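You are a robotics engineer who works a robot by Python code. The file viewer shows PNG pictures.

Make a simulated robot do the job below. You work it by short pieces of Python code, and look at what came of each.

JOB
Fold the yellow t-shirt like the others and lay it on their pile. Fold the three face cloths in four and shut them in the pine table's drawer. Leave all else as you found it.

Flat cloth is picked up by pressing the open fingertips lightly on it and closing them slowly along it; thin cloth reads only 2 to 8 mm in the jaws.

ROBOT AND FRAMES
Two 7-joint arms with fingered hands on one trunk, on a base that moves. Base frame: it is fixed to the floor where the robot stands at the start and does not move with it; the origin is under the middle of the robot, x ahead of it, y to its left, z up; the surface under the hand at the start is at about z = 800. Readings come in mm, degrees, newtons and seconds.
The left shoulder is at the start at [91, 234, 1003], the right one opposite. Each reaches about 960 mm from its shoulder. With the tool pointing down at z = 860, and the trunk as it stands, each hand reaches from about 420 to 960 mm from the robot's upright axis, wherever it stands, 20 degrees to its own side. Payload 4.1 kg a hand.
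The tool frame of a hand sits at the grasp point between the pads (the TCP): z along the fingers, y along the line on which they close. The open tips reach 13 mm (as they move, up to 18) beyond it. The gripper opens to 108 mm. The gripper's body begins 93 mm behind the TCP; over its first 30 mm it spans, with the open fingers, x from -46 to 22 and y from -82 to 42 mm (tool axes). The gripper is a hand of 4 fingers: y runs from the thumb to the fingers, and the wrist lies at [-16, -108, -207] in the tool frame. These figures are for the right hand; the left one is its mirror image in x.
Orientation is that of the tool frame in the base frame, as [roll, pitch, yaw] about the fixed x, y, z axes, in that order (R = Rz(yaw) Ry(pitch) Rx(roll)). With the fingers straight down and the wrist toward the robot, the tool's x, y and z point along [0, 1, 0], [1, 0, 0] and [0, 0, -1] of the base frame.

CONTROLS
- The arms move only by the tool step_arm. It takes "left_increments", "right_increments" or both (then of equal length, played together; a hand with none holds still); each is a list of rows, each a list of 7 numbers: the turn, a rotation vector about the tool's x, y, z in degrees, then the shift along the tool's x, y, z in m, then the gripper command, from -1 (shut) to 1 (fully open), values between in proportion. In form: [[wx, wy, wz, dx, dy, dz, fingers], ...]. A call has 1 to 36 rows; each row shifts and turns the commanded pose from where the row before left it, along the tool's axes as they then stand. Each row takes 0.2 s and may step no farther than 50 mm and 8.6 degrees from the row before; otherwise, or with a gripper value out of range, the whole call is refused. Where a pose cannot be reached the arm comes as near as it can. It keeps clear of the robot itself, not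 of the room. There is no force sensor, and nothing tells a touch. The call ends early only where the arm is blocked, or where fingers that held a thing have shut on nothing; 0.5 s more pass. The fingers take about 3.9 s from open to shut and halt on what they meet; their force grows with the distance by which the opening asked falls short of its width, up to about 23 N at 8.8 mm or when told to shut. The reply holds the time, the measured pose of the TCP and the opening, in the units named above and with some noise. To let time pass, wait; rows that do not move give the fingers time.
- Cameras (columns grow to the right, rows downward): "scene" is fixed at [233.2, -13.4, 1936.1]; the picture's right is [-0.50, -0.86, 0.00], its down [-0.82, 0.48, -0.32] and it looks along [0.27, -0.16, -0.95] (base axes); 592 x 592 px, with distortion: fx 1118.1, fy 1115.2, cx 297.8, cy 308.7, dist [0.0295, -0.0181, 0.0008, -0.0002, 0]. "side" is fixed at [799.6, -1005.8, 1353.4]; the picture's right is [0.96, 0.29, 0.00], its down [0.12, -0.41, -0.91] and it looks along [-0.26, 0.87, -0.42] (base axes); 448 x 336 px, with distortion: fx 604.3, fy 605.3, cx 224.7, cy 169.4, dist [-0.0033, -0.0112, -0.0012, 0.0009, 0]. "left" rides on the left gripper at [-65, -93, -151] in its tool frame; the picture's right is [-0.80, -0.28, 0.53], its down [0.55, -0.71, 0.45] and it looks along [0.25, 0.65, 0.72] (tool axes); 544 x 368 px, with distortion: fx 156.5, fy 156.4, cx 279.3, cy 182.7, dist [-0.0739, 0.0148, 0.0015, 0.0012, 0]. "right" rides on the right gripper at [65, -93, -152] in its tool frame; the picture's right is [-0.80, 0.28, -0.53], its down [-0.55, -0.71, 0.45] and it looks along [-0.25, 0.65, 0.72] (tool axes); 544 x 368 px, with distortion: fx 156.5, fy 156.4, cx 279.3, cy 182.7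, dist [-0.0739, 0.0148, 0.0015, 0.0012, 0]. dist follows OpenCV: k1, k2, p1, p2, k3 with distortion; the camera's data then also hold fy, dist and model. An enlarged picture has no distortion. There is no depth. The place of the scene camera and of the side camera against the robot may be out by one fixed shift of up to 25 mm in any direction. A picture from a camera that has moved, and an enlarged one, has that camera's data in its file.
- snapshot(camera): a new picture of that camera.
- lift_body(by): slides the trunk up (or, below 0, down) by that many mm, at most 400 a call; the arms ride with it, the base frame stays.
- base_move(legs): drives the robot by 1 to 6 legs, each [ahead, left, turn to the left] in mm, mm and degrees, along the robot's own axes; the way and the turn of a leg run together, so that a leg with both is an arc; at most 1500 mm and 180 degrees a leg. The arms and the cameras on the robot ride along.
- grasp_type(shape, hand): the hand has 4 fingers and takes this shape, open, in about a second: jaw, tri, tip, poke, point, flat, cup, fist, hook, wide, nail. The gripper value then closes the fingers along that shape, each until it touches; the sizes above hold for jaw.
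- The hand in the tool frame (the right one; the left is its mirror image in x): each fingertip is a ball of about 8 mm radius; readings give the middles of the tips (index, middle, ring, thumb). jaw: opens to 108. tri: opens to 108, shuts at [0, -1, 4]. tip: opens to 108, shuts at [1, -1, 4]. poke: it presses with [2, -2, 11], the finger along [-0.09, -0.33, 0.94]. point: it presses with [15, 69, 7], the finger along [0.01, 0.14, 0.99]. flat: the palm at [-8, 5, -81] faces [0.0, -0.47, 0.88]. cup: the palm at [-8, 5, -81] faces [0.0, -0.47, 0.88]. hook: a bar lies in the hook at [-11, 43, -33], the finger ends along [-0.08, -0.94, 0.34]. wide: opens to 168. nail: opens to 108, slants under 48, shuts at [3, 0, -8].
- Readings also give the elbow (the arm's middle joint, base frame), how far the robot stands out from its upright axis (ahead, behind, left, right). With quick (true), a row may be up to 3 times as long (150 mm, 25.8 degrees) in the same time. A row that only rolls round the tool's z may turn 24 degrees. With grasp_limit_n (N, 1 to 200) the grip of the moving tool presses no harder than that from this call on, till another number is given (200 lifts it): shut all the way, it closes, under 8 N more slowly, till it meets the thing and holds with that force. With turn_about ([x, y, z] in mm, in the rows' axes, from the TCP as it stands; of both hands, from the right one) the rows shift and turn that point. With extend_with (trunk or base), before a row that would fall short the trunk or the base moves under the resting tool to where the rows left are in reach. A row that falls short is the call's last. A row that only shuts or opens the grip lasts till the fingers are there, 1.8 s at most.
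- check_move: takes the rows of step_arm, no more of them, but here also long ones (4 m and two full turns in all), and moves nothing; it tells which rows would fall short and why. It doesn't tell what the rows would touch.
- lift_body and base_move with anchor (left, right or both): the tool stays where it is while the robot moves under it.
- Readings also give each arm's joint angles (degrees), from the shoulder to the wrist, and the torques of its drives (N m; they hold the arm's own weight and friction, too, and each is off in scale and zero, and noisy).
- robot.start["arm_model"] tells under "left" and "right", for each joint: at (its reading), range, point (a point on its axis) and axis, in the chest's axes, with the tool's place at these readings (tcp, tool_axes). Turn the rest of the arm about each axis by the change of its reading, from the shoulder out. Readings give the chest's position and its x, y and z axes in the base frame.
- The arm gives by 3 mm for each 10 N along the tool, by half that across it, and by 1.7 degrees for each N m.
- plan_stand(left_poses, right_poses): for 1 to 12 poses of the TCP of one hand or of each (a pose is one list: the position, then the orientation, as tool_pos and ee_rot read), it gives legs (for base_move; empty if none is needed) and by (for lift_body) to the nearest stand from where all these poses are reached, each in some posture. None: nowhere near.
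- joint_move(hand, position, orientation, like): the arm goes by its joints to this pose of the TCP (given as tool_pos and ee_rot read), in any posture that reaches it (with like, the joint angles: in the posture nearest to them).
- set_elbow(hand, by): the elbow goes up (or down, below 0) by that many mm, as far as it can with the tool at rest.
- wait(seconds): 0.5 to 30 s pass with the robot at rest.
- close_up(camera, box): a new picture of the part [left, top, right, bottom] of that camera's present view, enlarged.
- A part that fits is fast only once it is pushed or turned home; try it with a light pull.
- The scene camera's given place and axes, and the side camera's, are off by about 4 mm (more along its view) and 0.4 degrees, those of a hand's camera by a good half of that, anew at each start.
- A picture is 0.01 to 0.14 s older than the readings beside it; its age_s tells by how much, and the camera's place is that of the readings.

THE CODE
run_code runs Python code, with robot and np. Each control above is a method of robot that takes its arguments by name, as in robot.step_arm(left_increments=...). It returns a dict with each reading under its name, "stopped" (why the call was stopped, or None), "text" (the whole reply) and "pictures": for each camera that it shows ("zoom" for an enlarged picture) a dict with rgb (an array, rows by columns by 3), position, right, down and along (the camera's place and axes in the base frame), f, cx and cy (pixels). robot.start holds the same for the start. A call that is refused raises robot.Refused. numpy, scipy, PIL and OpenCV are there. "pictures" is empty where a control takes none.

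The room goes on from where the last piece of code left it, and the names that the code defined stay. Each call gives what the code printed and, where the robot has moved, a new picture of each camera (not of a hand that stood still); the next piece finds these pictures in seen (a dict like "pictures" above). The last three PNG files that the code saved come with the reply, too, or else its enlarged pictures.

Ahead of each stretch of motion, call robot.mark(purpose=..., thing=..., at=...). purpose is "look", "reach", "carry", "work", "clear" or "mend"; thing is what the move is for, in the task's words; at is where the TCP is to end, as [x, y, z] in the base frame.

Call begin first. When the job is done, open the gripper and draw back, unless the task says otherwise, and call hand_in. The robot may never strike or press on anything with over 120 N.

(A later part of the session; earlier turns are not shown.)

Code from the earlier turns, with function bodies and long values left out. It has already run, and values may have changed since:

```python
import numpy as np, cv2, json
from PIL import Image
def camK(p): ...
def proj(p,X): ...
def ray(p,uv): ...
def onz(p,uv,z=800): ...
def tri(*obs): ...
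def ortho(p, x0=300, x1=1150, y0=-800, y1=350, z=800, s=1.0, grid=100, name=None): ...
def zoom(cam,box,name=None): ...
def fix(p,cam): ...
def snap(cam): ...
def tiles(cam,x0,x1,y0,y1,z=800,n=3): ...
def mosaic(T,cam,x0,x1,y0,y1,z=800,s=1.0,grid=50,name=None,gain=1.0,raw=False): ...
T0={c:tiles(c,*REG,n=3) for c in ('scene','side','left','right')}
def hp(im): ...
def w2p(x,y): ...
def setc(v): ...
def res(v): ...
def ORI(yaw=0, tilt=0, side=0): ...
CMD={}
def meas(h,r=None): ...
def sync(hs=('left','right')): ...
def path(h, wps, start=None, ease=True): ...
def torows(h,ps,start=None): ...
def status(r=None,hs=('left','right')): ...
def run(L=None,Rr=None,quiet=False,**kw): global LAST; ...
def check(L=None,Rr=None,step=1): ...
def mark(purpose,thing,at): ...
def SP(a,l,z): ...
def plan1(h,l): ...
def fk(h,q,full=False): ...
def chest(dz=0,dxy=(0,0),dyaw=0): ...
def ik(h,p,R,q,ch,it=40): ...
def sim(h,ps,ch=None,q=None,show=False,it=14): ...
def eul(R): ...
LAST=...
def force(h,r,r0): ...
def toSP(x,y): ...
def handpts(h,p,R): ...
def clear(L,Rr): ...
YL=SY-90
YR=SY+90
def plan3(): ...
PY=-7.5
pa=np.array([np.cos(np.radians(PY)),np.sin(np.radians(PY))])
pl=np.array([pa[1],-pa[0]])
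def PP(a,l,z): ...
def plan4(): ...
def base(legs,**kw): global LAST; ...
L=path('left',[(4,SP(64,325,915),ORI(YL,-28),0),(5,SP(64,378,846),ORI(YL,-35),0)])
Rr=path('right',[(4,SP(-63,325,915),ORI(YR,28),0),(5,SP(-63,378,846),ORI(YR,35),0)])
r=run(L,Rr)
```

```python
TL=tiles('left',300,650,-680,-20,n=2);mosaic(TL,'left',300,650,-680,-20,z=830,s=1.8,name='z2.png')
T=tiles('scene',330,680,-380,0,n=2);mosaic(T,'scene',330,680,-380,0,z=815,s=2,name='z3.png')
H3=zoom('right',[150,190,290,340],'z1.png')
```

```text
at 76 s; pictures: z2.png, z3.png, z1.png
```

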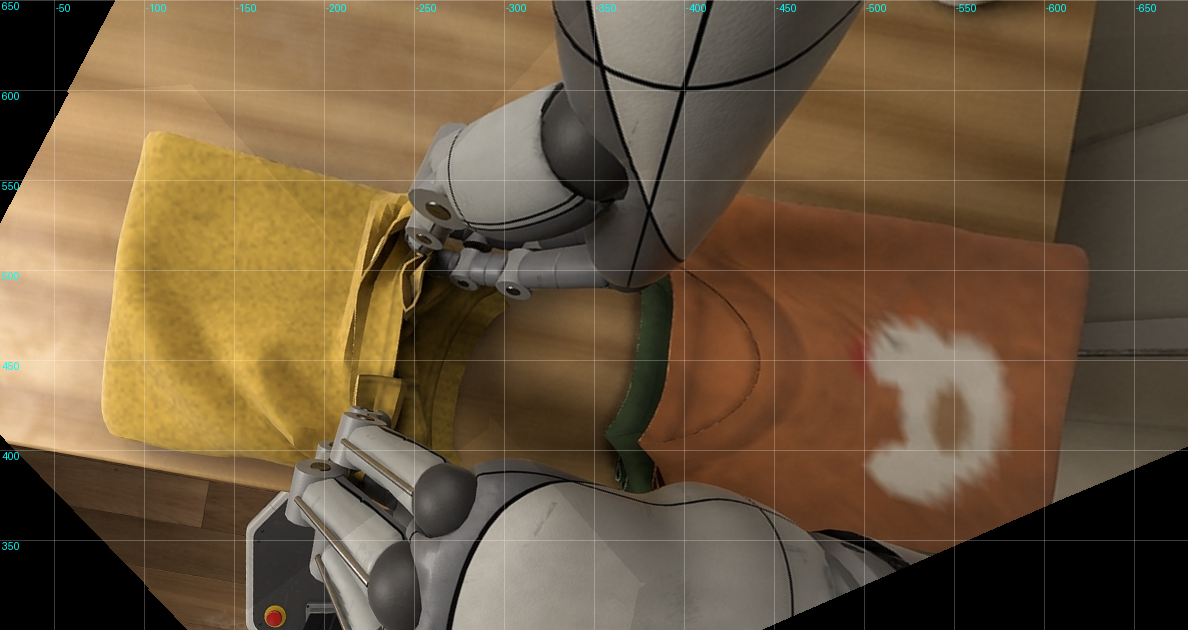

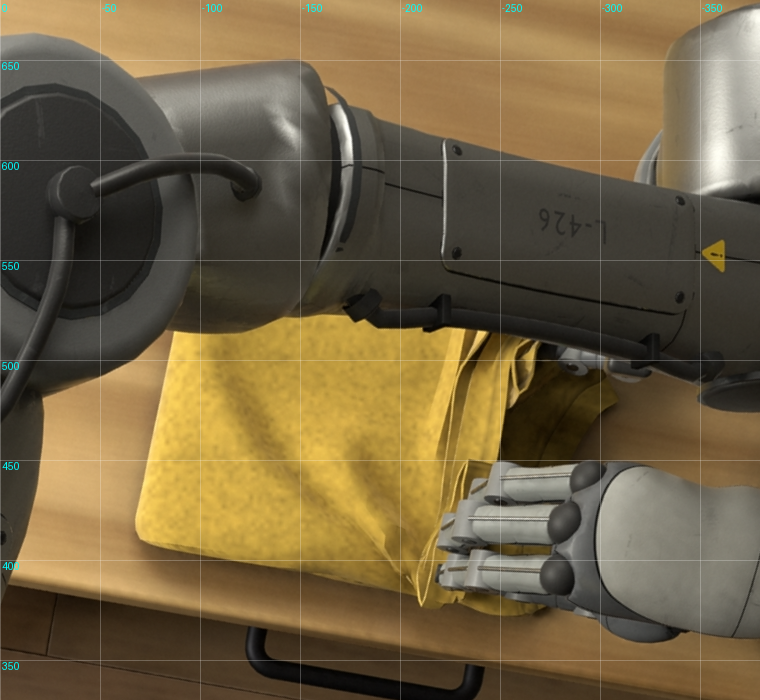

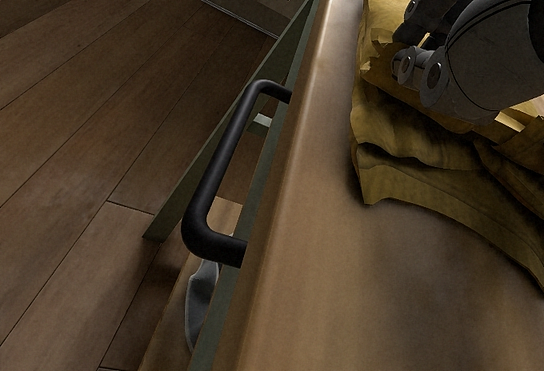

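```python
PC=np.array([442,-497.])
def plan4a():
    L=path('left',[(6,SP(64,384,854),None,26),(4,SP(64,375,905),ORI(YL,-25),34),(8,SP(60,226,880),ORI(YL,15),34),(3,SP(60,226,818),None,34),(5,SP(60,260,900),ORI(YL,5),0),(7,SP(60,400,1060),ORI(YL,-15),0)])
    Rr=path('right',[(6,SP(-63,384,854),None,26),(4,SP(-63,375,905),ORI(YR,25),34),(8,SP(-60,232,880),ORI(YR,-15),34),(3,SP(-60,232,818),None,34),(5,SP(-60,260,900),ORI(YR,-5),0),(7,SP(-60,400,1060),ORI(YR,15),0)])
    return L,Rr
L,Rr=plan4a();print(clear(L,Rr));print(sim('left',L,it=8,show=4),sim('right',Rr,it=8,show=4))
for d in [((-40,-260),0),((-60,-330),0),((-60,-330),10),((-60,-400),15),((-120,-330),0)]:
  for tl,tr in ((45,45),(60,60),(75,75)):
    L4=path('left',[(10,PP(60,100,860),ORI(PY-90,-tl),0)],start=(PP(60,-110,1060),ORI(PY-90,-15),0))
    R4=path('right',[(10,PP(-60,100,860),ORI(PY+90,tr),0)],start=(PP(-60,-110,1060),ORI(PY+90,15),0))
    a=sim('left',L4,chest(0,*d),q=[89,20,-90,90,95,-60,-14],it=20);b=sim('right',R4,chest(0,*d),q=[30,40,-50,120,60,-40,0],it=20)
    print(d,tl,clear(L4,R4)[0],a[0],a[1],a[2],b[0],b[1],b[2])
```

```text
(47, 28, (np.int64(2), np.int64(4)))
0 [ 514. -262.  846.] [  89.    4. -101.   77.   92.  -60.  -15.] 0.0 0.0 elb [ 426.   -4. 1232.] wr [ 522. -296. 1078.]
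4 [ 513. -267.  852.] [  90.    4. -101.   77.   93.  -61.  -15.] 0.0 0.0 elb [ 425.   -7. 1235.] wr [ 521. -301. 1083.]
8 [ 514. -262.  898.] [ 92.  11. -96.  85.  94. -58. -15.] 0.0 0.0 elb [ 437.   34. 1264.] wr [ 529. -270. 1131.]
12 [ 527. -209.  901.] [ 83.  28. -90.  96.  97. -46. -27.] 0.0 0.0 elb [ 438.  160. 1239.] wr [ 561. -139. 1122.]
16 [ 547. -120.  886.] [ 65.  41. -73.  92. 119. -48. -62.] 0.0 0.0 elb [ 388.  273. 1167.] wr [ 601.   25. 1061.]
20 [ 549. -114.  818.] [ 59.  37. -72.  84. 119. -49. -71.] 0.0 0.0 elb [ 378.  258. 1121.] wr [604.  35. 990.]
24 [ 542. -137.  879.] [ 69.  39. -79.  94. 112. -44. -53.] 0.0 0.0 elb [ 403.  252. 1185.] wr [ 592.  -11. 1070.]
28 [ 524. -209.  982.] [ 88.  33. -86. 101. 105. -48. -27.] 0.0 0.0 elb [ 436.  180. 1288.] wr [ 562. -127. 1197.]
32 [ 505. -282. 1060.] [101.  23. -84.  94. 108. -57. -17.] 0.0 0.0 elb [ 436.   86. 1354.] wr [ 533. -237. 1288.]
0 [ 391. -231.  846.] [ 12.  58. -46. 127.  94. -23. -51.] 0.0 0.0 elb [ 125. -676. 1041.] wr [ 355. -435.  954.]
4 [ 390. -236.  852.] [ 11.  59. -45. 128.  95. -23. -52.] 0.0 0.0 elb [ 123. -680. 1047.] wr [ 354. -440.  959.]
8 [ 391. -231.  898.] [ 15.  61. -47. 136.  71. -28. -23.] 0.0 0.0 elb [ 142. -686. 1065.] wr [ 358. -422. 1028.]
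12 [ 405. -180.  901.] [ 28.  47. -52. 136.  51. -59.   2.] 0.0 0.0 elb [ 229. -614. 1026.] wr [ 387. -317. 1090.]
16 [429. -95. 886.] [ 47.  27. -64. 121.  51. -82.  15.] 0.0 0.0 elb [ 345. -477. 1037.] wr [ 431. -154. 1112.]
20 [431. -90. 818.] [ 44.  25. -68. 113.  46. -77.  12.] 0.0 0.0 elb [ 327. -466. 1011.] wr [ 434. -143. 1046.]
24 [ 426. -109.  879.] [ 43.  31. -62. 124.  48. -76.  13.] 0.0 0.0 elb [ 320. -509. 1025.] wr [ 422. -190. 1099.]
28 [ 408. -178.  982.] [ 38.  48. -47. 141.  59. -69.  11.] 0.0 0.0 elb [ 279. -608. 1066.] wr [ 392. -304. 1178.]
32 [ 389. -252. 1060.] [ 28.  65. -26. 142.  80. -57.   2.] 55.5 7.2 elb [ 199. -696. 1127.] wr [ 400. -433. 1221.]
(np.float64(0.0), array([  59.,    4., -101.,   77.,   92.,  -61.,  -71.]), array([101.,  41., -72., 101., 120., -44., -14.]), np.float64(10.0)) (np.float64(91.7), array([ 11.,  25., -68., 113.,  46., -83., -52.]), array([ 48.,  65., -26., 142.,  95., -22.,  15.]), np.float64(12.0))
((-40, -260), 0) 45 47 78.9 [ 87. -21. -93.  25.  91. -79. -30.] [ 93.  39. -81. 101. 104. -62. -12.] 0.0 [  2.  48. -47. 108.  72. -59. -83.] [ 49.  62. -16. 137. 128. -36.   6.]
((-40, -260), 0) 60 47 253.6 [ 87. -21. -98.   4.  90. -89. -42.] [ 95.  39. -81. 101. 104. -63. -11.] 0.0 [ -1.  37. -46.  97.  71. -74. -90.] [ 48.  60.  -5. 137. 135. -34.   6.]
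((-40, -260), 0) 75 47 247.9 [  86.  -21. -106.    4.   89.  -98.  -43.] [ 97.  39. -81. 101. 104. -63. -11.] 0.0 [ -0.  27. -46.  85.  71. -88. -94.] [ 48.  58.   3. 137. 140. -33.   6.]
((-60, -330), 0) 45 47 0.0 [ 87.  -6. -95.  55.  91. -76. -28.] [ 91.  47. -81. 102. 107. -64. -14.] 0.0 [  9.  36. -50. 111.  65. -60. -78.] [ 53.  55. -25. 131. 123. -32.   9.]
((-60, -330), 0) 60 47 147.0 [  84.  -21. -100.   14.   89.  -87.  -36.] [ 93.  47. -81. 102. 107. -64. -13.] 0.0 [  3.  35. -50. 100.  65. -65. -89.] [ 53.  52. -13. 131. 131. -30.   9.]
((-60, -330), 0) 75 47 180.7 [  83.  -21. -108.   18.   89.  -97.  -32.] [ 95.  46. -81. 102. 107. -64. -13.] 0.0 [  3.  23. -50.  88.  65. -81. -95.] [ 53.  51.  -3. 131. 137. -28.   9.]
((-60, -330), 10) 45 47 110.9 [ 88. -21. -93.  28.  90. -79. -35.] [ 94.  32. -79.  90. 108. -67. -23.] 0.0 [ -6.  47. -45. 115.  62. -60. -82.] [ 46.  67. -14. 138. 127. -21.  15.]
((-60, -330), 10) 60 47 361.2 [  85.  -21. -100.    4.   86.  -88.  -54.] [ 96.  32. -79.  90. 108. -67. -22.] 0.0 [ -8.  36. -44. 104.  61. -65. -91.] [ 45.  64.  -2. 138. 133. -20.  14.]
((-60, -330), 10) 75 47 326.2 [  86.  -21. -109.    4.   89.  -97.  -54.] [ 98.  32. -79.  90. 108. -68. -22.] 0.0 [ -7.  24. -44.  92.  61. -81. -96.] [ 45.  62.   7. 138. 138. -21.  14.]
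((-60, -400), 15) 45 47 0.0 [ 88. -18. -95.  46.  90. -76. -42.] [ 93.  32. -78.  88. 110. -69. -26.] 0.0 [ 14.  41. -94. 122.  51. -64. -29.] [ 46.  75. -42. 138.  80.  32.  21.]
((-60, -400), 15) 60 47 309.2 [ 82. -21. -99.   4.  78. -88. -60.] [ 95.  32. -78.  88. 110. -70. -25.] 0.0 [ 16.  41. -94. 111.  44. -64. -24.] [ 46.  73. -42. 138.  75.  52.  21.]
((-60, -400), 15) 75 47 404.7 [  78.  -21. -112.    4.   75.  -95.  -58.] [ 97.  32. -78.  88. 110. -70. -25.] 0.0 [ 17.  41. -90.  98.  38. -63. -15.] [ 46.  70. -41. 137.  66.  70.  21.]
((-120, -330), 0) 45 47 19.6 [ 85. -21. -92.  16.  90. -79. -44.] [ 90.  41. -79.  86. 110. -68. -27.] 0.0 [ 15.  36. -50. 100.  73. -57. -77.] [ 57.  49. -23. 121. 121. -39.   1.]
((-120, -330), 0) 60 47 122.5 [  84.  -21. -100.   12.   89.  -87.  -43.] [ 92.  41. -79.  86. 110. -68. -26.] 0.0 [ 11.  31. -50.  89.  73. -70. -88.] [ 57.  47. -11. 121. 129. -37.   0.]
((-120, -330), 0) 75 47 182.2 [  84.  -21. -108.   14.   89.  -96.  -42.] [ 94.  41. -80.  86. 110. -69. -25.] 0.0 [ 11.  21. -50.  77.  73. -84. -95.] [ 57.  45.  -1. 121. 134. -37.   0.]
at 76 s; pictures: none, as the robot has not moved
```

```python
mark('clear','yellow t-shirt',SP(64,375,905))
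L=path('left',[(6,SP(64,386,855),None,26),(4,SP(64,385,905),ORI(YL,-27),30)])
Rr=path('right',[(6,SP(-63,386,855),None,26),(4,SP(-63,385,905),ORI(YR,27),30)])
r=run(L,Rr,quiet=True)
mark('reach','yellow t-shirt',SP(60,222,860))
L=path('left',[(9,SP(60,222,875),ORI(YL,15),34),(2,SP(60,222,860),None,34)])
Rr=path('right',[(9,SP(-60,230,875),ORI(YR,-15),34),(2,SP(-60,230,860),None,34)])
r=run(L,Rr)
c=zoom('side',[100,160,280,320],'z1.png')
TL=tiles('left',340,620,-360,-20,n=2);mosaic(TL,'left',340,620,-360,-20,z=820,s=2.2,name='z2.png',grid=20)
TR=tiles('right',340,620,-360,-20,n=2);mosaic(TR,'right',340,620,-360,-20,z=820,s=2.2,name='z3.png',grid=20,gain=1.3)
```

```text
left pos [ 548.9 -109.9  860.6] err [-0.6  0.1  0.6] roterr [ 0.  -0.2  0. ] gap 31.8 q [61.8, 40.9, -72.2, 90.3, 119.0, -47.9, -65.9] elb [380.0, 278.0, 1149.0]
right pos [431.1 -88.2 860.3] err [-0.2 -0.5  0.3] roterr [-0.1 -0.2 -0. ] gap 33.4 q [46.1, 25.4, -65.3, 118.2, 48.2, -82.3, 14.1] elb [338.0, -465.0, 1025.0]
t 81.6 stopped None
at 82 s; pictures: scene, right, left, side, z1.png, z2.png, z3.png
```

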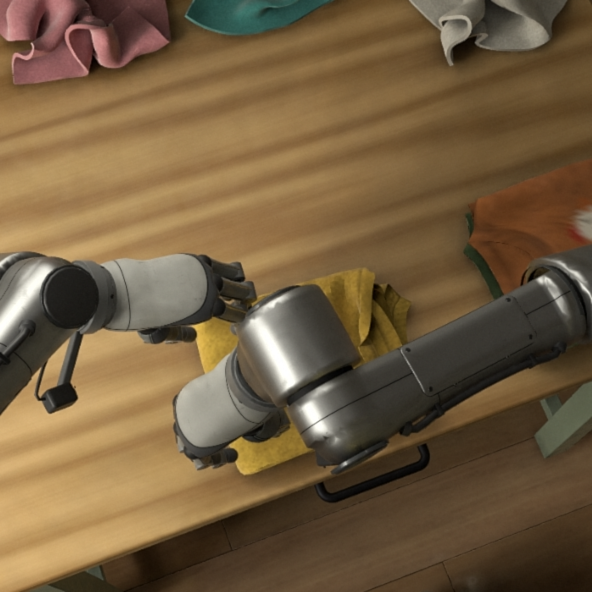

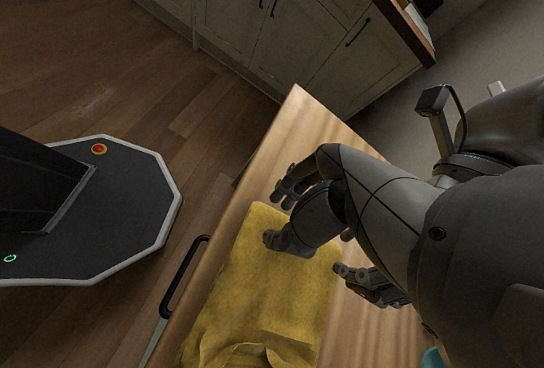

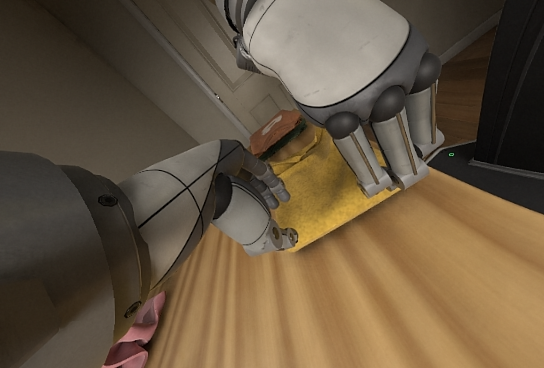

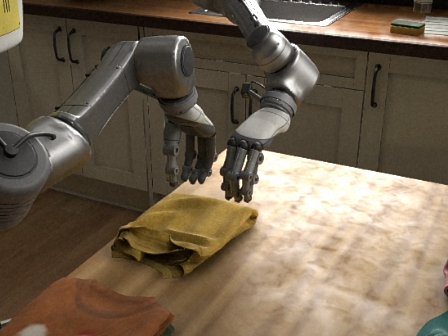

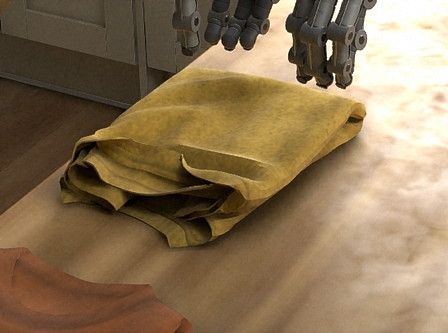

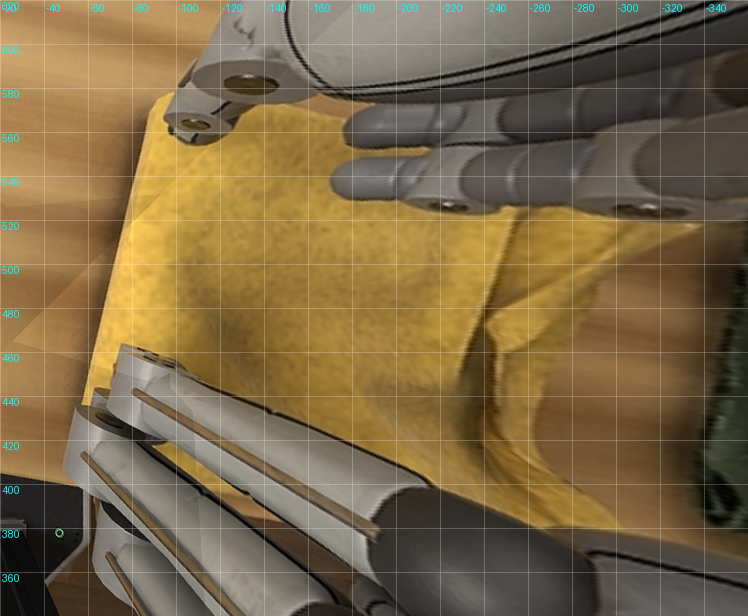

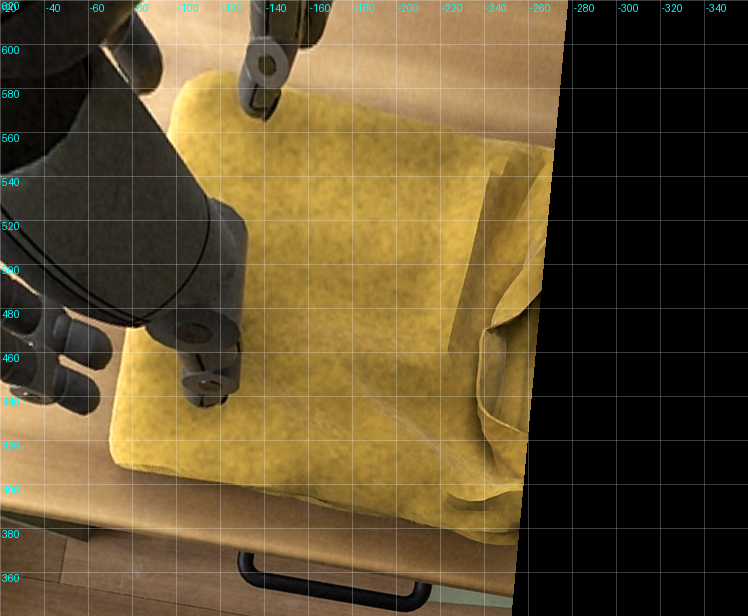

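```python
mark('reach','yellow t-shirt',SP(60,221,816))
L=path('left',[(5,SP(61,221,815.5),ORI(YL,10),34)]);Rr=path('right',[(5,SP(-61,229,815.5),ORI(YR,-10),34)])
L+=path('left',[(9,SP(61,221,816.5),None,0),(2,None,None,0)],start=L[-1],ease=False)
Rr+=path('right',[(9,SP(-61,229,816.5),None,0),(2,None,None,0)],start=Rr[-1],ease=False)
r=run(L,Rr)
for h in('left','right'): print(r[h+'_fingertips'])
a=zoom('left',[250,150,420,270],'z1.png');b=zoom('right',[230,170,380,300],'z2.png');c=zoom('side',[140,170,280,270],'z3.png')
```

```text
left pos [ 549.8 -109.4  818.9] err [-0.9 -0.2  2.4] roterr [-0.2  0.1 -0.1] gap 9.8 q [62.2, 38.0, -76.7, 87.2, 115.0, -46.2, -64.8] elb [386.0, 260.0, 1139.0]
right pos [430.4 -87.2 817.9] err [-0.2 -0.8  1.4] roterr [0.  0.1 0.1] gap 7.0 q [40.7, 26.3, -66.5, 115.6, 43.5, -73.6, 10.0] elb [310.0, -479.0, 1000.0]
t 85.9 stopped None
[[-8.5, 13.2, 4.1], [10.8, 13.9, 3.6], [27.4, 9.2, 0.7], [-2.3, -7.3, 0.9]]
[[7.5, 12.2, 3.8], [-9.9, 11.2, 4.7], [-28.6, 9.1, 1.4], [1.3, -6.7, 0.8]]
at 86 s; pictures: scene, right, left, side, z1.png, z2.png, z3.png
```

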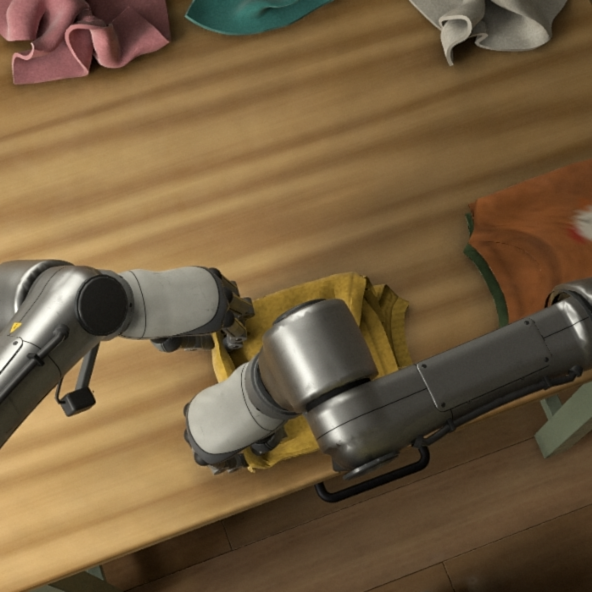

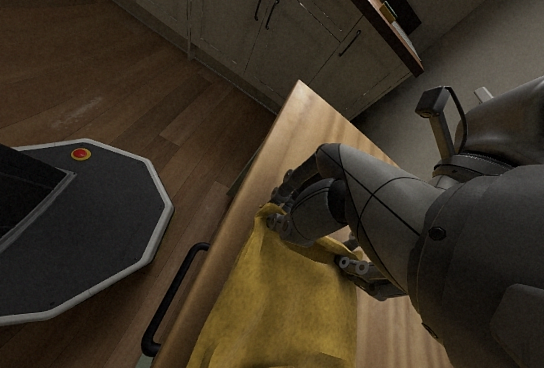

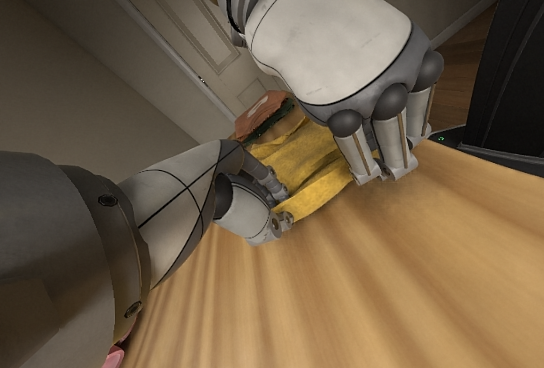

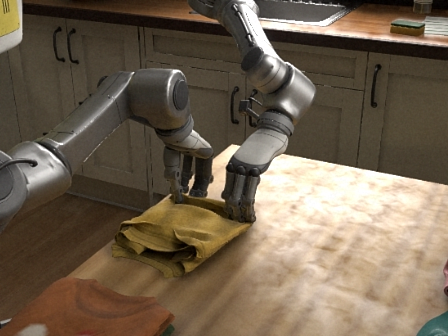

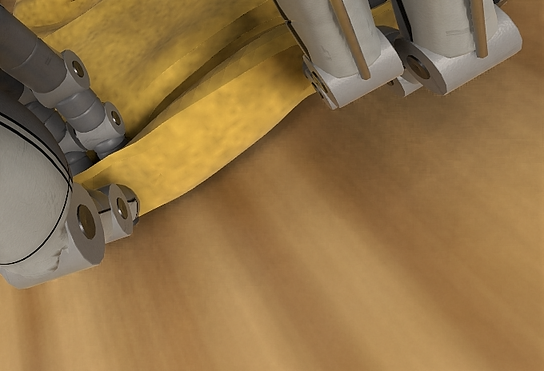

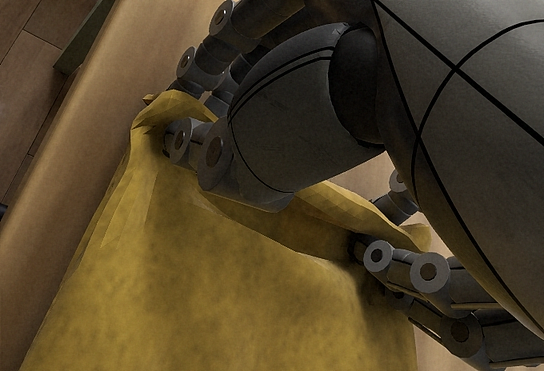

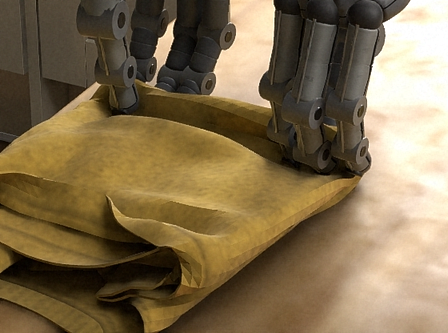

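```python
w=zoom('left',[400,0,544,100],'z1.png')
print(onz(fix(seen['left'],'left'),[(445,66),(470,42),(495,20)],0))
YL2=PY-90;YR2=PY+90
L=path('left',[(5,SP(61,245,900),ORI(YL,5),0),(7,PP(61,-300,1050),ORI(YL2,-5),0)])
Rr=path('right',[(5,SP(-61,250,900),ORI(YR,-5),0),(7,PP(-61,-300,1050),ORI(YR2,5),0)])
print(clear(L,Rr),sim('left',L,it=8,show=4),sim('right',Rr,it=8,show=4))
qL=ik('left',*L[-1][:2],[88,33,-86,101,105,-48,-27],chest())[0];qR=ik('right',*Rr[-1][:2],[38,48,-47,141,59,-69,11],chest())[0]
for d in [((-30,-300),0),((-40,-350),0),((-30,-300),-10),((-60,-400),0)]:
  for tl,tr in ((55,55),(70,70)):
    L4=path('left',[(10,PP(61,100,860),ORI(YL2,-tl),0)],start=(PP(61,-130,1050),ORI(YL2,-5),0))
    R4=path('right',[(10,PP(-61,100,860),ORI(YR2,tr),0)],start=(PP(-61,-130,1050),ORI(YR2,5),0))
    a=sim('left',L4,chest(0,*d),q=qL,it=20);b=sim('right',R4,chest(0,*d),q=qR,it=20)
    print(d,tl,clear(L4,R4)[0],a[0],a[1],a[2],b[0],b[1],b[2])
```

```text
[[-1102.4  -857.9     0. ]
 [-1384.7  -864.7    -0. ]
 [-1603.8  -860.4     0. ]]
0 [ 550. -111.  822.] [ 63.  38. -77.  87. 115. -46. -64.] 0.0 0.0 elb [ 389.  257. 1140.] wr [ 601.   22. 1008.]
4 [ 545. -132.  900.] [ 72.  40. -81.  96. 111. -45. -49.] 0.0 0.0 elb [ 408.  255. 1204.] wr [ 592.  -15. 1097.]
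8 [ 542. -183. 1005.] [ 87.  38. -83. 102. 107. -47. -27.] 0.0 0.0 elb [ 428.  215. 1292.] wr [ 576.  -85. 1215.]
11 [ 542. -208. 1050.] [ 93.  36. -83. 101. 107. -50. -20.] 0.0 0.0 elb [ 431.  188. 1328.] wr [ 569. -121. 1266.]
0 [430. -88. 822.] [ 41.  27. -66. 116.  44. -73.  10.] 0.0 0.0 elb [ 311. -480. 1001.] wr [ 428. -161. 1044.]
4 [ 425. -107.  900.] [ 42.  32. -60. 127.  49. -76.  13.] 0.0 0.0 elb [ 318. -513. 1026.] wr [ 419. -198. 1116.]
8 [ 422. -163. 1005.] [ 45.  45. -46. 138.  68. -74.   8.] 0.0 0.0 elb [ 316. -582. 1085.] wr [ 419. -278. 1208.]
11 [ 421. -192. 1050.] [ 45.  51. -38. 140.  79. -72.   4.] 0.0 0.0 elb [ 305. -615. 1116.] wr [ 420. -318. 1247.]
(49, 11, (np.int64(7), np.int64(2))) (np.float64(0.0), array([ 63.,  36., -83.,  87., 107., -50., -64.]), array([ 93.,  40., -77., 102., 115., -45., -20.]), np.float64(6.0)) (np.float64(0.0), array([ 41.,  27., -66., 116.,  44., -76.,   4.]), array([ 45.,  51., -38., 140.,  79., -72.,  13.]), np.float64(6.0))
((-30, -300), 0) 55 49 38.2 [ 87. -21. -99.  32.  91. -85. -29.] [ 93.  51. -80. 108. 110. -55.  -9.] 0.0 [ -1.  35. -52. 106.  63. -71. -88.] [ 56.  58. -13. 137. 132. -31.  15.]
((-30, -300), 0) 70 49 130.0 [  85.  -21. -104.   30.   89.  -96.  -28.] [ 96.  50. -80. 108. 109. -55.  -9.] 0.0 [ -2.  29. -51.  94.  63. -78. -94.] [ 55.  55.  -4. 136. 138. -30.  15.]
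((-40, -350), 0) 55 49 0.0 [  85.  -10. -100.   55.   92.  -82.  -35.] [ 92.  56. -79. 107. 113. -57.  -9.] 0.0 [  3.  28. -54. 108.  59. -71. -87.] [ 59.  54. -20. 133. 129. -26.  16.]
((-40, -350), 0) 70 49 248.6 [  77.  -21. -104.    4.   82.  -94.  -42.] [ 94.  56. -79. 107. 112. -57.  -9.] 0.0 [  0.  27. -54.  96.  58. -72. -94.] [ 59.  51.  -9. 133. 136. -28.  16.]
((-30, -300), -10) 55 49 0.0 [  85.   -3. -100.   60.   91.  -82.  -25.] [ 91.  66. -82. 117. 108. -51.  -1.] 0.0 [ 11.  25. -55. 100.  67. -70. -86.] [ 61.  46. -22. 129. 128. -40.   9.]
((-30, -300), -10) 70 49 48.1 [  81.  -21. -105.   20.   89.  -95.  -26.] [ 93.  65. -83. 117. 108. -51.  -1.] 0.0 [  8.  25. -55.  89.  67. -79. -93.] [ 61.  43. -13. 129. 135. -38.   9.]
((-60, -400), 0) 55 49 0.0 [  83.   -1. -100.   64.   90.  -81.  -43.] [ 90.  59. -77. 104. 116. -60. -12.] 0.0 [  8.  22. -56. 107.  57. -70. -85.] [ 63.  49. -26. 127. 126. -24.  15.]
((-60, -400), 0) 70 49 0.0 [  84.  -16. -106.   41.   89.  -92.  -43.] [ 92.  59. -77. 104. 116. -61. -12.] 0.0 [  4.  22. -56.  95.  56. -69. -95.] [ 62.  47. -14. 127. 133. -21.  15.]
at 86 s; pictures: z1.png
```

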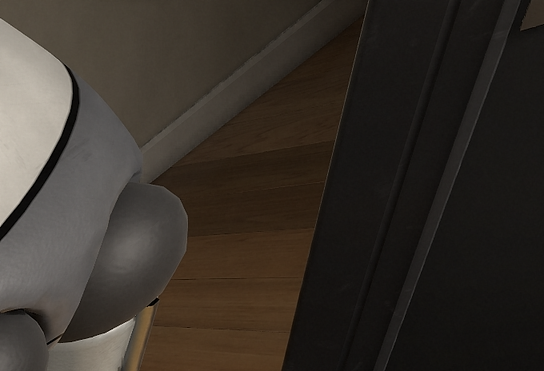

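```python
print(onz(fix(w,'left'),[(150,178),(250,105),(362,18)],0))
Image.fromarray(np.clip(T0['right'][0]['rgb']*2.5,0,255).astype(np.uint8)).resize((1088,736)).save('z1.png')
w2=zoom('left',[100,0,330,160]);Image.fromarray(np.clip(w2['rgb']*2.,0,255).astype(np.uint8)).resize((1088,2*w2['rgb'].shape[0])).save('z2.png')
im=ortho(fix(TL[0],'left'),x0=-1500,x1=1300,y0=-2200,y1=200,z=0,s=0.35,grid=200);im.point(lambda v:min(255,v*2)).save('z3.png')
```

```text
[[-1410.5 -1127.3     0. ]
 [-1644.4 -1062.3     0. ]
 [-1910.2 -1010.2     0. ]]
at 86 s; pictures: z1.png, z2.png, z3.png
```

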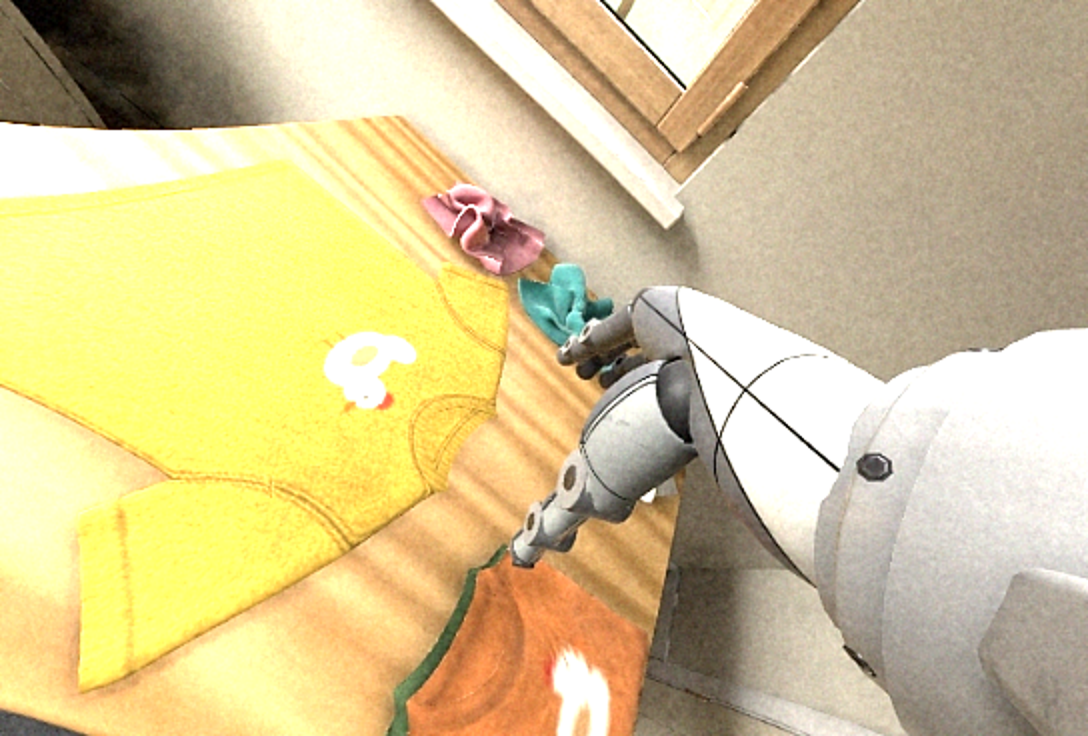

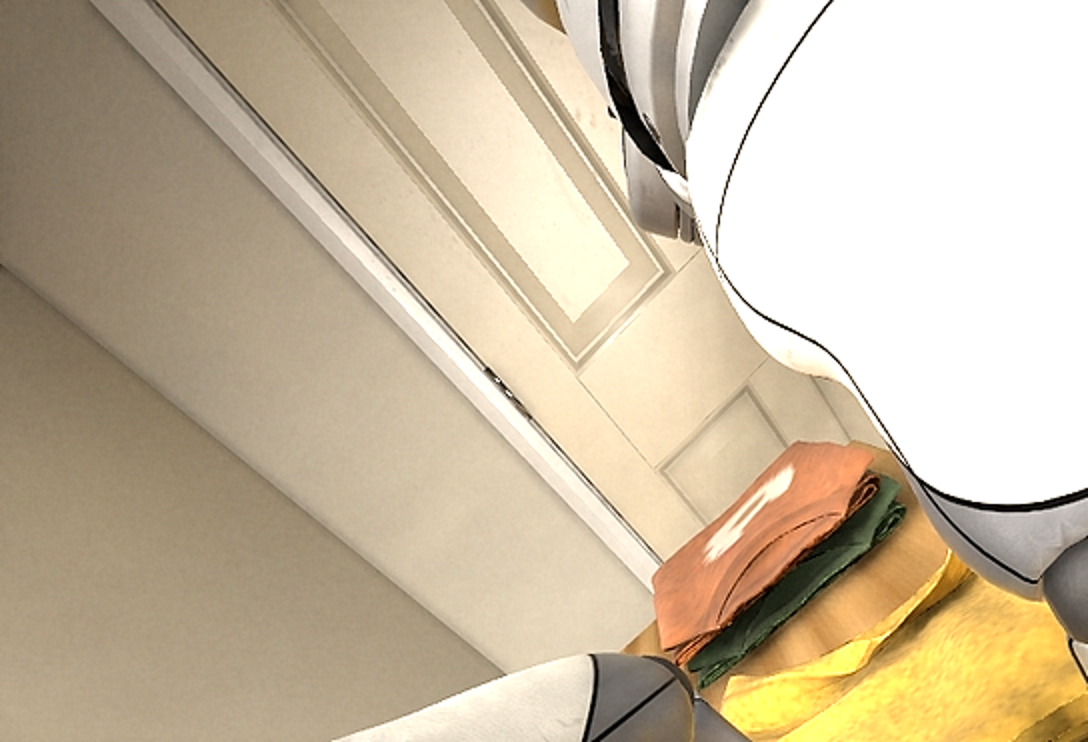

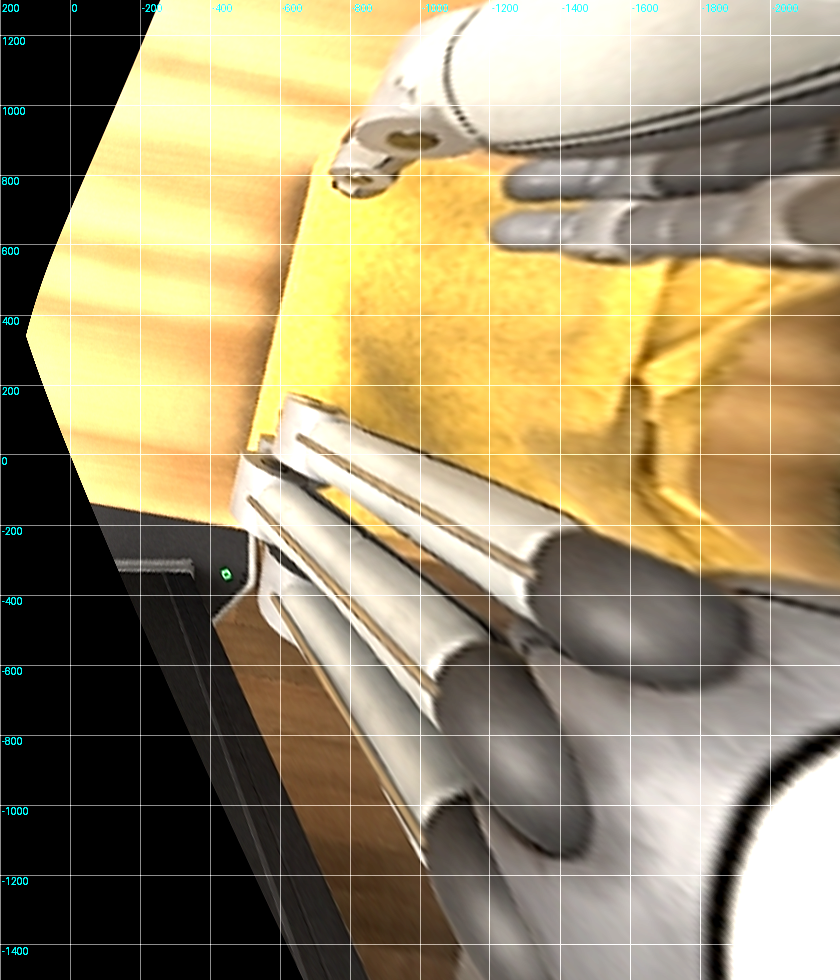

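```python
print(onz(fix(T0['right'][0],'right'),[(333,284),(325,330)],0))
mark('carry','yellow t-shirt',PP(61,-300,1050))
r=run(L,Rr)
c=zoom('side',[60,40,300,320],'z3.png')
```

```text
[[  862.9 -1539.8     0. ]
 [  510.1 -1491.8     0. ]]
left pos [ 540.8 -208.  1050.4] err [-0.8 -0.5  0.4] roterr [ 0.1 -0.  -0.1] gap 3.4 q [93.4, 36.5, -82.8, 102.0, 106.7, -49.6, -18.8] elb [430.0, 190.0, 1331.0]
right pos [ 420.7 -192.5 1050.3] err [ 0.  -0.9  0.3] roterr [ 0.   0.2 -0.1] gap 3.6 q [45.8, 51.4, -38.3, 140.8, 78.7, -71.4, 4.7] elb [305.0, -617.0, 1119.0]
t 90.0 stopped None
at 90 s; pictures: scene, right, left, side, z3.png
```

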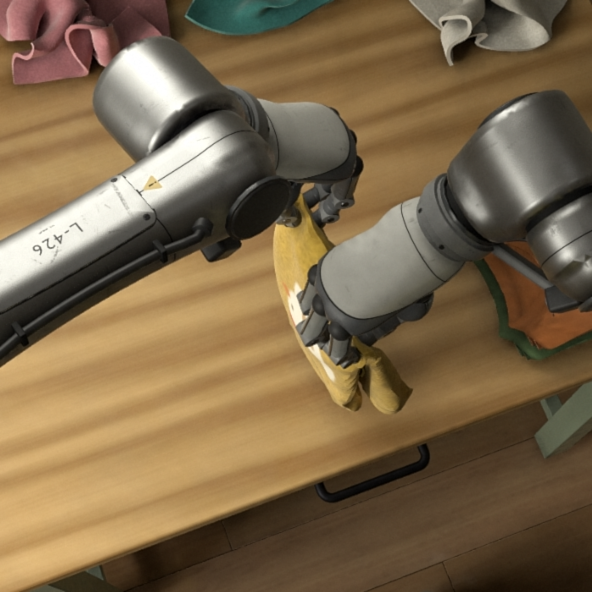

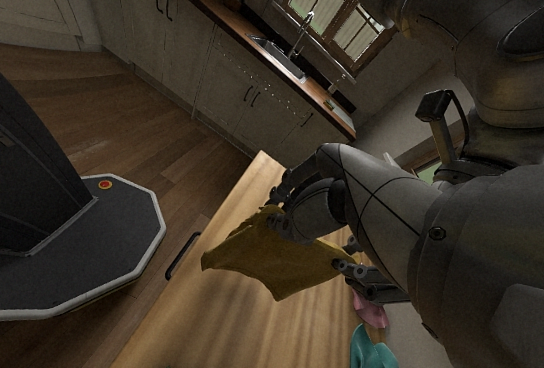

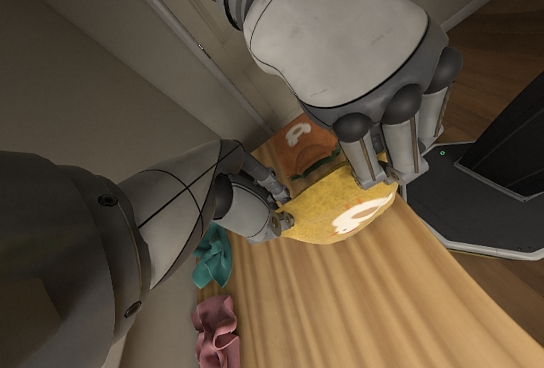

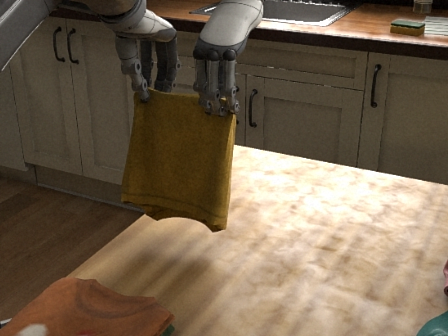

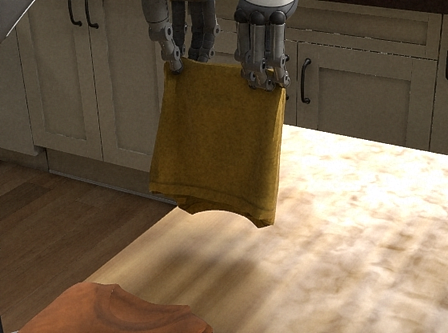

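```python
F={c:fix(seen[c],c) for c in seen if c in('scene','side','left','right')}
def toPP(X): d=np.array(X[:2])-PC; return np.round([d@pa,d@pl,X[2]],1)
for o in [((F['scene'],(412,390)),(F['side'],(121,201)),(F['right'],(203,268))),((F['side'],(226,229)),(F['right'],(277,301)))]:
    X,e=tri(*o);print(X,e,toPP(X))
for uv in [(157,220),(213,231)]:
    c,D=ray(F['side'],uv);t=(-195-c[1])/D[0,1];print(toPP(c+D[0]*t))
mark('carry','yellow t-shirt',PP(61,-150,1050))
base([[-20,-149,0]]);status()
base([[-25,-190,-10]],anchor='both');status()
print(toPP(CMD['left'][0]),toPP(CMD['right'][0]))
```

```text
[ 387.4 -242.8  887.4] [1.0, 1.4, 1.8] [ -87.3 -244.9  887.4]
[ 558.6 -256.5  867.7] [6.3, 6.3] [  84.2 -253.7  867.7]
[ -56.2 -297.2  831.6]
[  41.6 -310.1  827.1]
base [ -32.3 -128.8   -0. ] -> [-51.9, -274.3, -0.3] None
left pos [ 521.3 -354.6 1050.2] err [0. 0. 0.] roterr [0. 0. 0.] gap 3.4 q [93.4, 36.6, -82.8, 102.0, 106.7, -49.7, -18.9] elb [410.0, 43.0, 1331.0]
right pos [ 401.1 -339.3 1050.2] err [0. 0. 0.] roterr [0. 0. 0.] gap 3.6 q [45.8, 51.3, -38.3, 140.8, 78.7, -71.4, 4.7] elb [285.0, -764.0, 1119.0]
t 92.3 stopped None
base [ -51.9 -274.3   -0.3] -> [-93.6, -460.7, -10.1] None
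left pos [ 520.7 -353.8 1050.5] err [0. 0. 0.] roterr [0. 0. 0.] gap 3.4 q [82.8, 71.7, -79.5, 111.9, 116.5, -54.7, -38.4] elb [329.0, -6.0, 1335.0]
right pos [ 401.1 -338.5 1049.9] err [0. 0. 0.] roterr [0. 0. 0.] gap 3.5 q [66.2, 15.1, -56.0, 112.6, 67.4, -71.0, 7.8] elb [303.0, -773.0, 1123.0]
t 97.5 stopped None
[  59.3 -152.2 1050.5] [ -61.2 -151.8 1049.9]
at 98 s; pictures: scene, right, left, side
```

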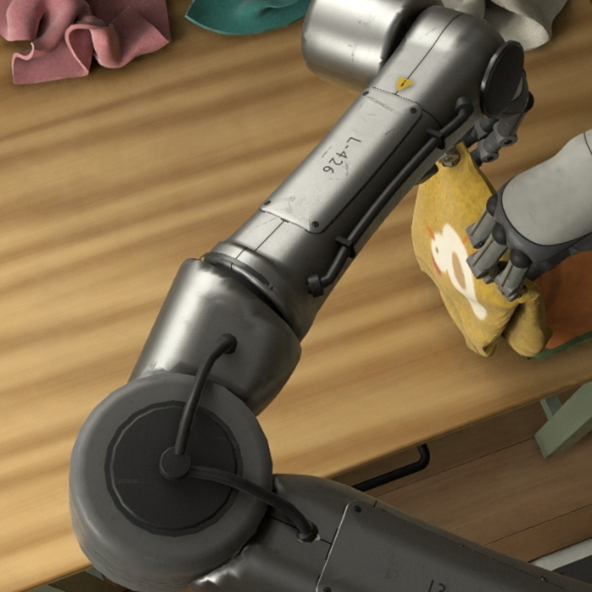

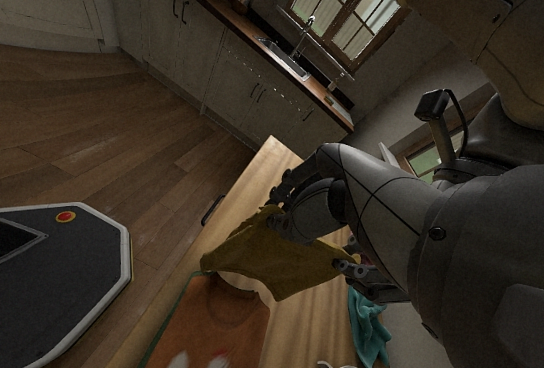

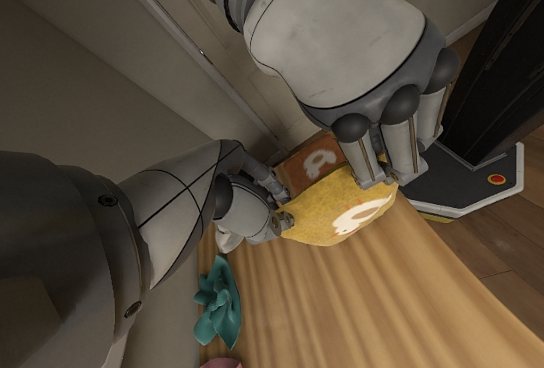

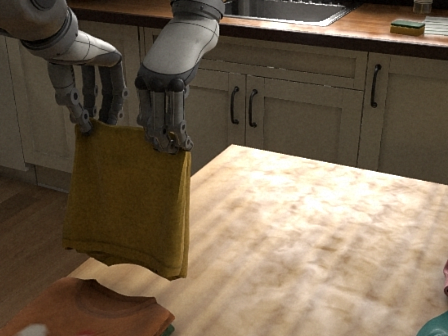

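```python
def lay(h,tf):
    a,Y,sg=(61,YL2,-1) if h=='left' else (-61,YR2,1)
    return path(h,[(3,PP(a,-138,1017),ORI(Y,sg*10),0),(4,PP(a,-70,1008),ORI(Y,sg*25),0),(3,PP(a,-20,965),ORI(Y,sg*38),0),(4,PP(a,50,897),ORI(Y,sg*(tf-10)),0),(5,PP(a,98,860),ORI(Y,sg*tf),0)])
L=lay('left',62);Rr=lay('right',65)
print(clear(L,Rr));sim('left',L,show=4);sim('right',Rr,show=4)
r=check(L,Rr)
```

```text
(47, 0, (np.int64(2), np.int64(4)))
0 [ 521. -356. 1043.] [ 82.  70. -80. 111. 115. -55. -38.] 0.0 0.0 elb [ 337.  -10. 1329.] wr [ 548. -272. 1259.]
4 [ 517. -397. 1013.] [ 86.  61. -86. 111. 102. -58. -24.] 0.0 0.0 elb [ 374.  -65. 1324.] wr [ 539. -355. 1242.]
8 [ 507. -468.  982.] [ 91.  42. -92. 104.  94. -68.  -9.] 0.0 0.0 elb [ 415. -185. 1319.] wr [ 520. -496. 1214.]
12 [ 498. -540.  911.] [ 90.  20. -98.  85.  92. -77.  -5.] 0.0 0.0 elb [ 414. -324. 1266.] wr [ 503. -627. 1128.]
16 [ 491. -591.  868.] [  87.    1. -102.   61.   93.  -85.  -11.] 0.0 0.0 elb [ 370. -428. 1210.] wr [ 491. -717. 1066.]
18 [ 490. -602.  860.] [  86.   -4. -102.   53.   92.  -87.  -14.] 0.0 0.0 elb [ 352. -452. 1194.] wr [ 489. -735. 1053.]
0 [ 401. -341. 1042.] [ 65.  16. -56. 112.  67. -70.   7.] 0.0 0.0 elb [ 301. -776. 1116.] wr [ 401. -471. 1237.]
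4 [ 396. -381. 1013.] [ 54.  23. -55. 119.  65. -59.  -1.] 0.0 0.0 elb [ 254. -837. 1064.] wr [ 391. -545. 1180.]
8 [ 386. -453.  982.] [ 38.  34. -48. 123.  80. -44. -24.] 0.0 0.0 elb [ 162. -916. 1018.] wr [ 376. -658. 1095.]
12 [ 377. -524.  911.] [ 21.  34. -34. 109. 117. -49. -71.] 0.0 0.0 elb [  65. -924.  963.] wr [ 363. -753.  954.]
16 [ 370. -575.  868.] [ 14.  27. -21.  93. 129. -68. -88.] 0.0 0.0 elb [  28. -887.  927.] wr [ 356. -809.  866.]
18 [ 369. -586.  860.] [ 13.  25. -18.  90. 129. -72. -90.] 0.0 0.0 elb [  24. -875.  920.] wr [ 354. -820.  849.]
step 1 every row is in reach
left fingertips at the last pose, as now bent (base frame): [[480.0, -603.0, 848.0], [499.0, -606.0, 848.0], [516.0, -609.0, 856.0], [489.0, -598.0, 867.0]]
right fingertips at the last pose, as now bent (base frame): [[361.0, -578.0, 866.0], [381.0, -580.0, 867.0], [396.0, -589.0, 863.0], [368.0, -589.0, 853.0]]
at 99 s; pictures: scene, side
```

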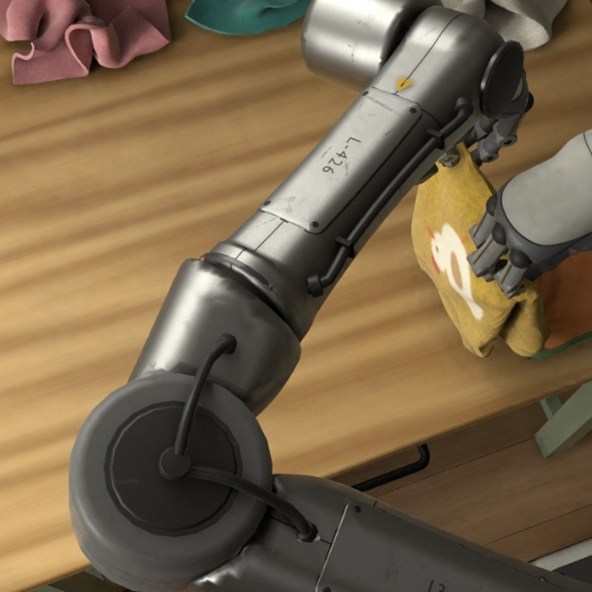

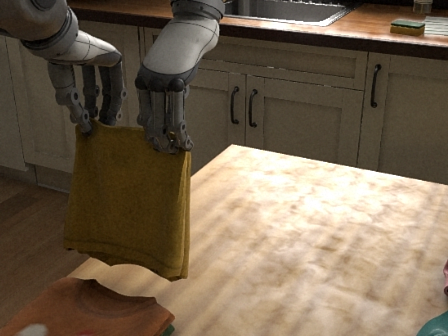

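```python
mark('carry','yellow t-shirt',PP(61,98,860))
r=run(L[:11],Rr[:11])
c=zoom('side',[0,130,260,336],'z3.png')
```

```text
left pos [ 502.6 -505.2  947.6] err [-0.1 -2.  -0. ] roterr [-0.1 -0.1 -0.3] gap 1.3 q [93.1, 31.7, -97.7, 97.3, 93.7, -70.4, -5.6] elb [419.0, -257.0, 1310.0]
right pos [ 381.9 -489.   948.1] err [ 0.1 -1.8  0.5] roterr [ 0.1 -0.1 -0.2] gap 0.0 q [29.5, 36.4, -42.6, 119.2, 97.1, -40.4, -45.6] elb [108.0, -935.0, 992.0]
t 102.4 stopped None
at 103 s; pictures: scene, right, left, side, z3.png
```

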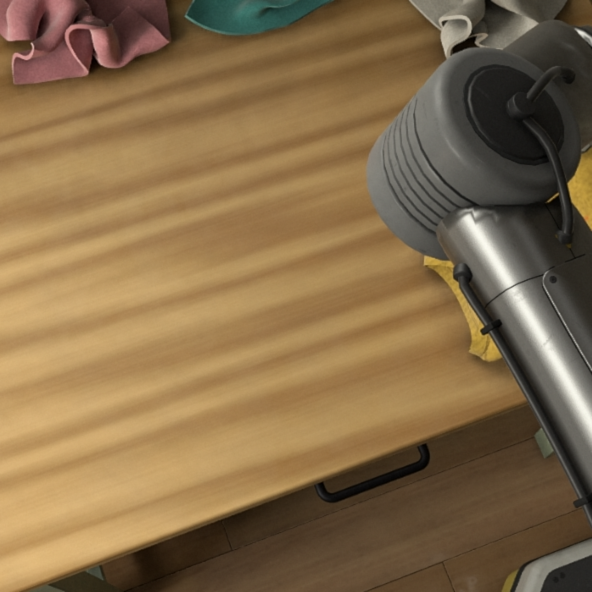

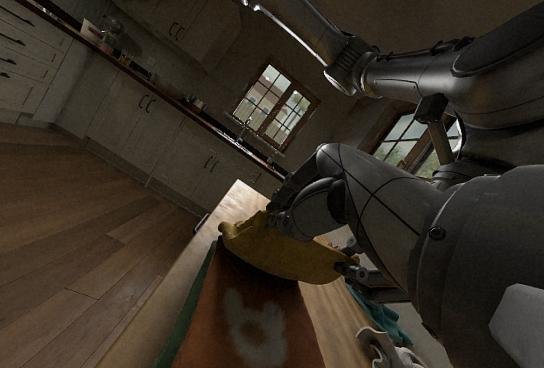

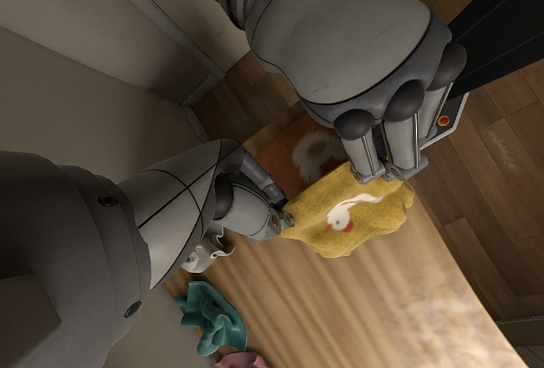

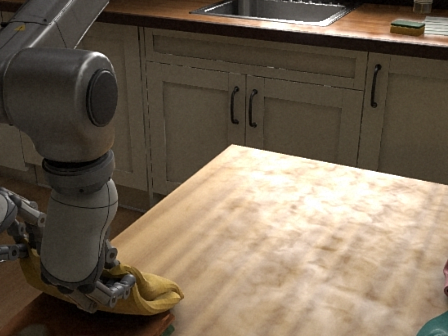

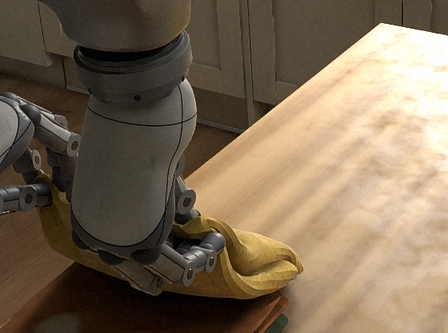

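```python
r=run(L[11:],Rr[11:])
c=zoom('side',[0,200,220,336],'z3.png')
TL=tiles('left',300,620,-680,-300,n=2);mosaic(TL,'left',300,620,-680,-300,z=850,s=2,name='z2.png',gain=1.2)
```

```text
left pos [ 489.8 -605.   860. ] err [ 0.1 -2.9  0. ] roterr [-0.  -0.2  0. ] gap 1.0 q [86.0, -2.8, -101.9, 54.8, 91.7, -86.8, -12.4] elb [354.0, -450.0, 1197.0]
right pos [ 368.6 -587.9  860.1] err [-0.1 -1.7  0.1] roterr [ 0.1 -0.1 -0.2] gap 0.0 q [13.5, 27.7, -21.2, 90.4, 132.5, -69.5, -92.0] elb [24.0, -891.0, 927.0]
t 105.0 stopped None
at 106 s; pictures: scene, right, left, side, z3.png, z2.png
```

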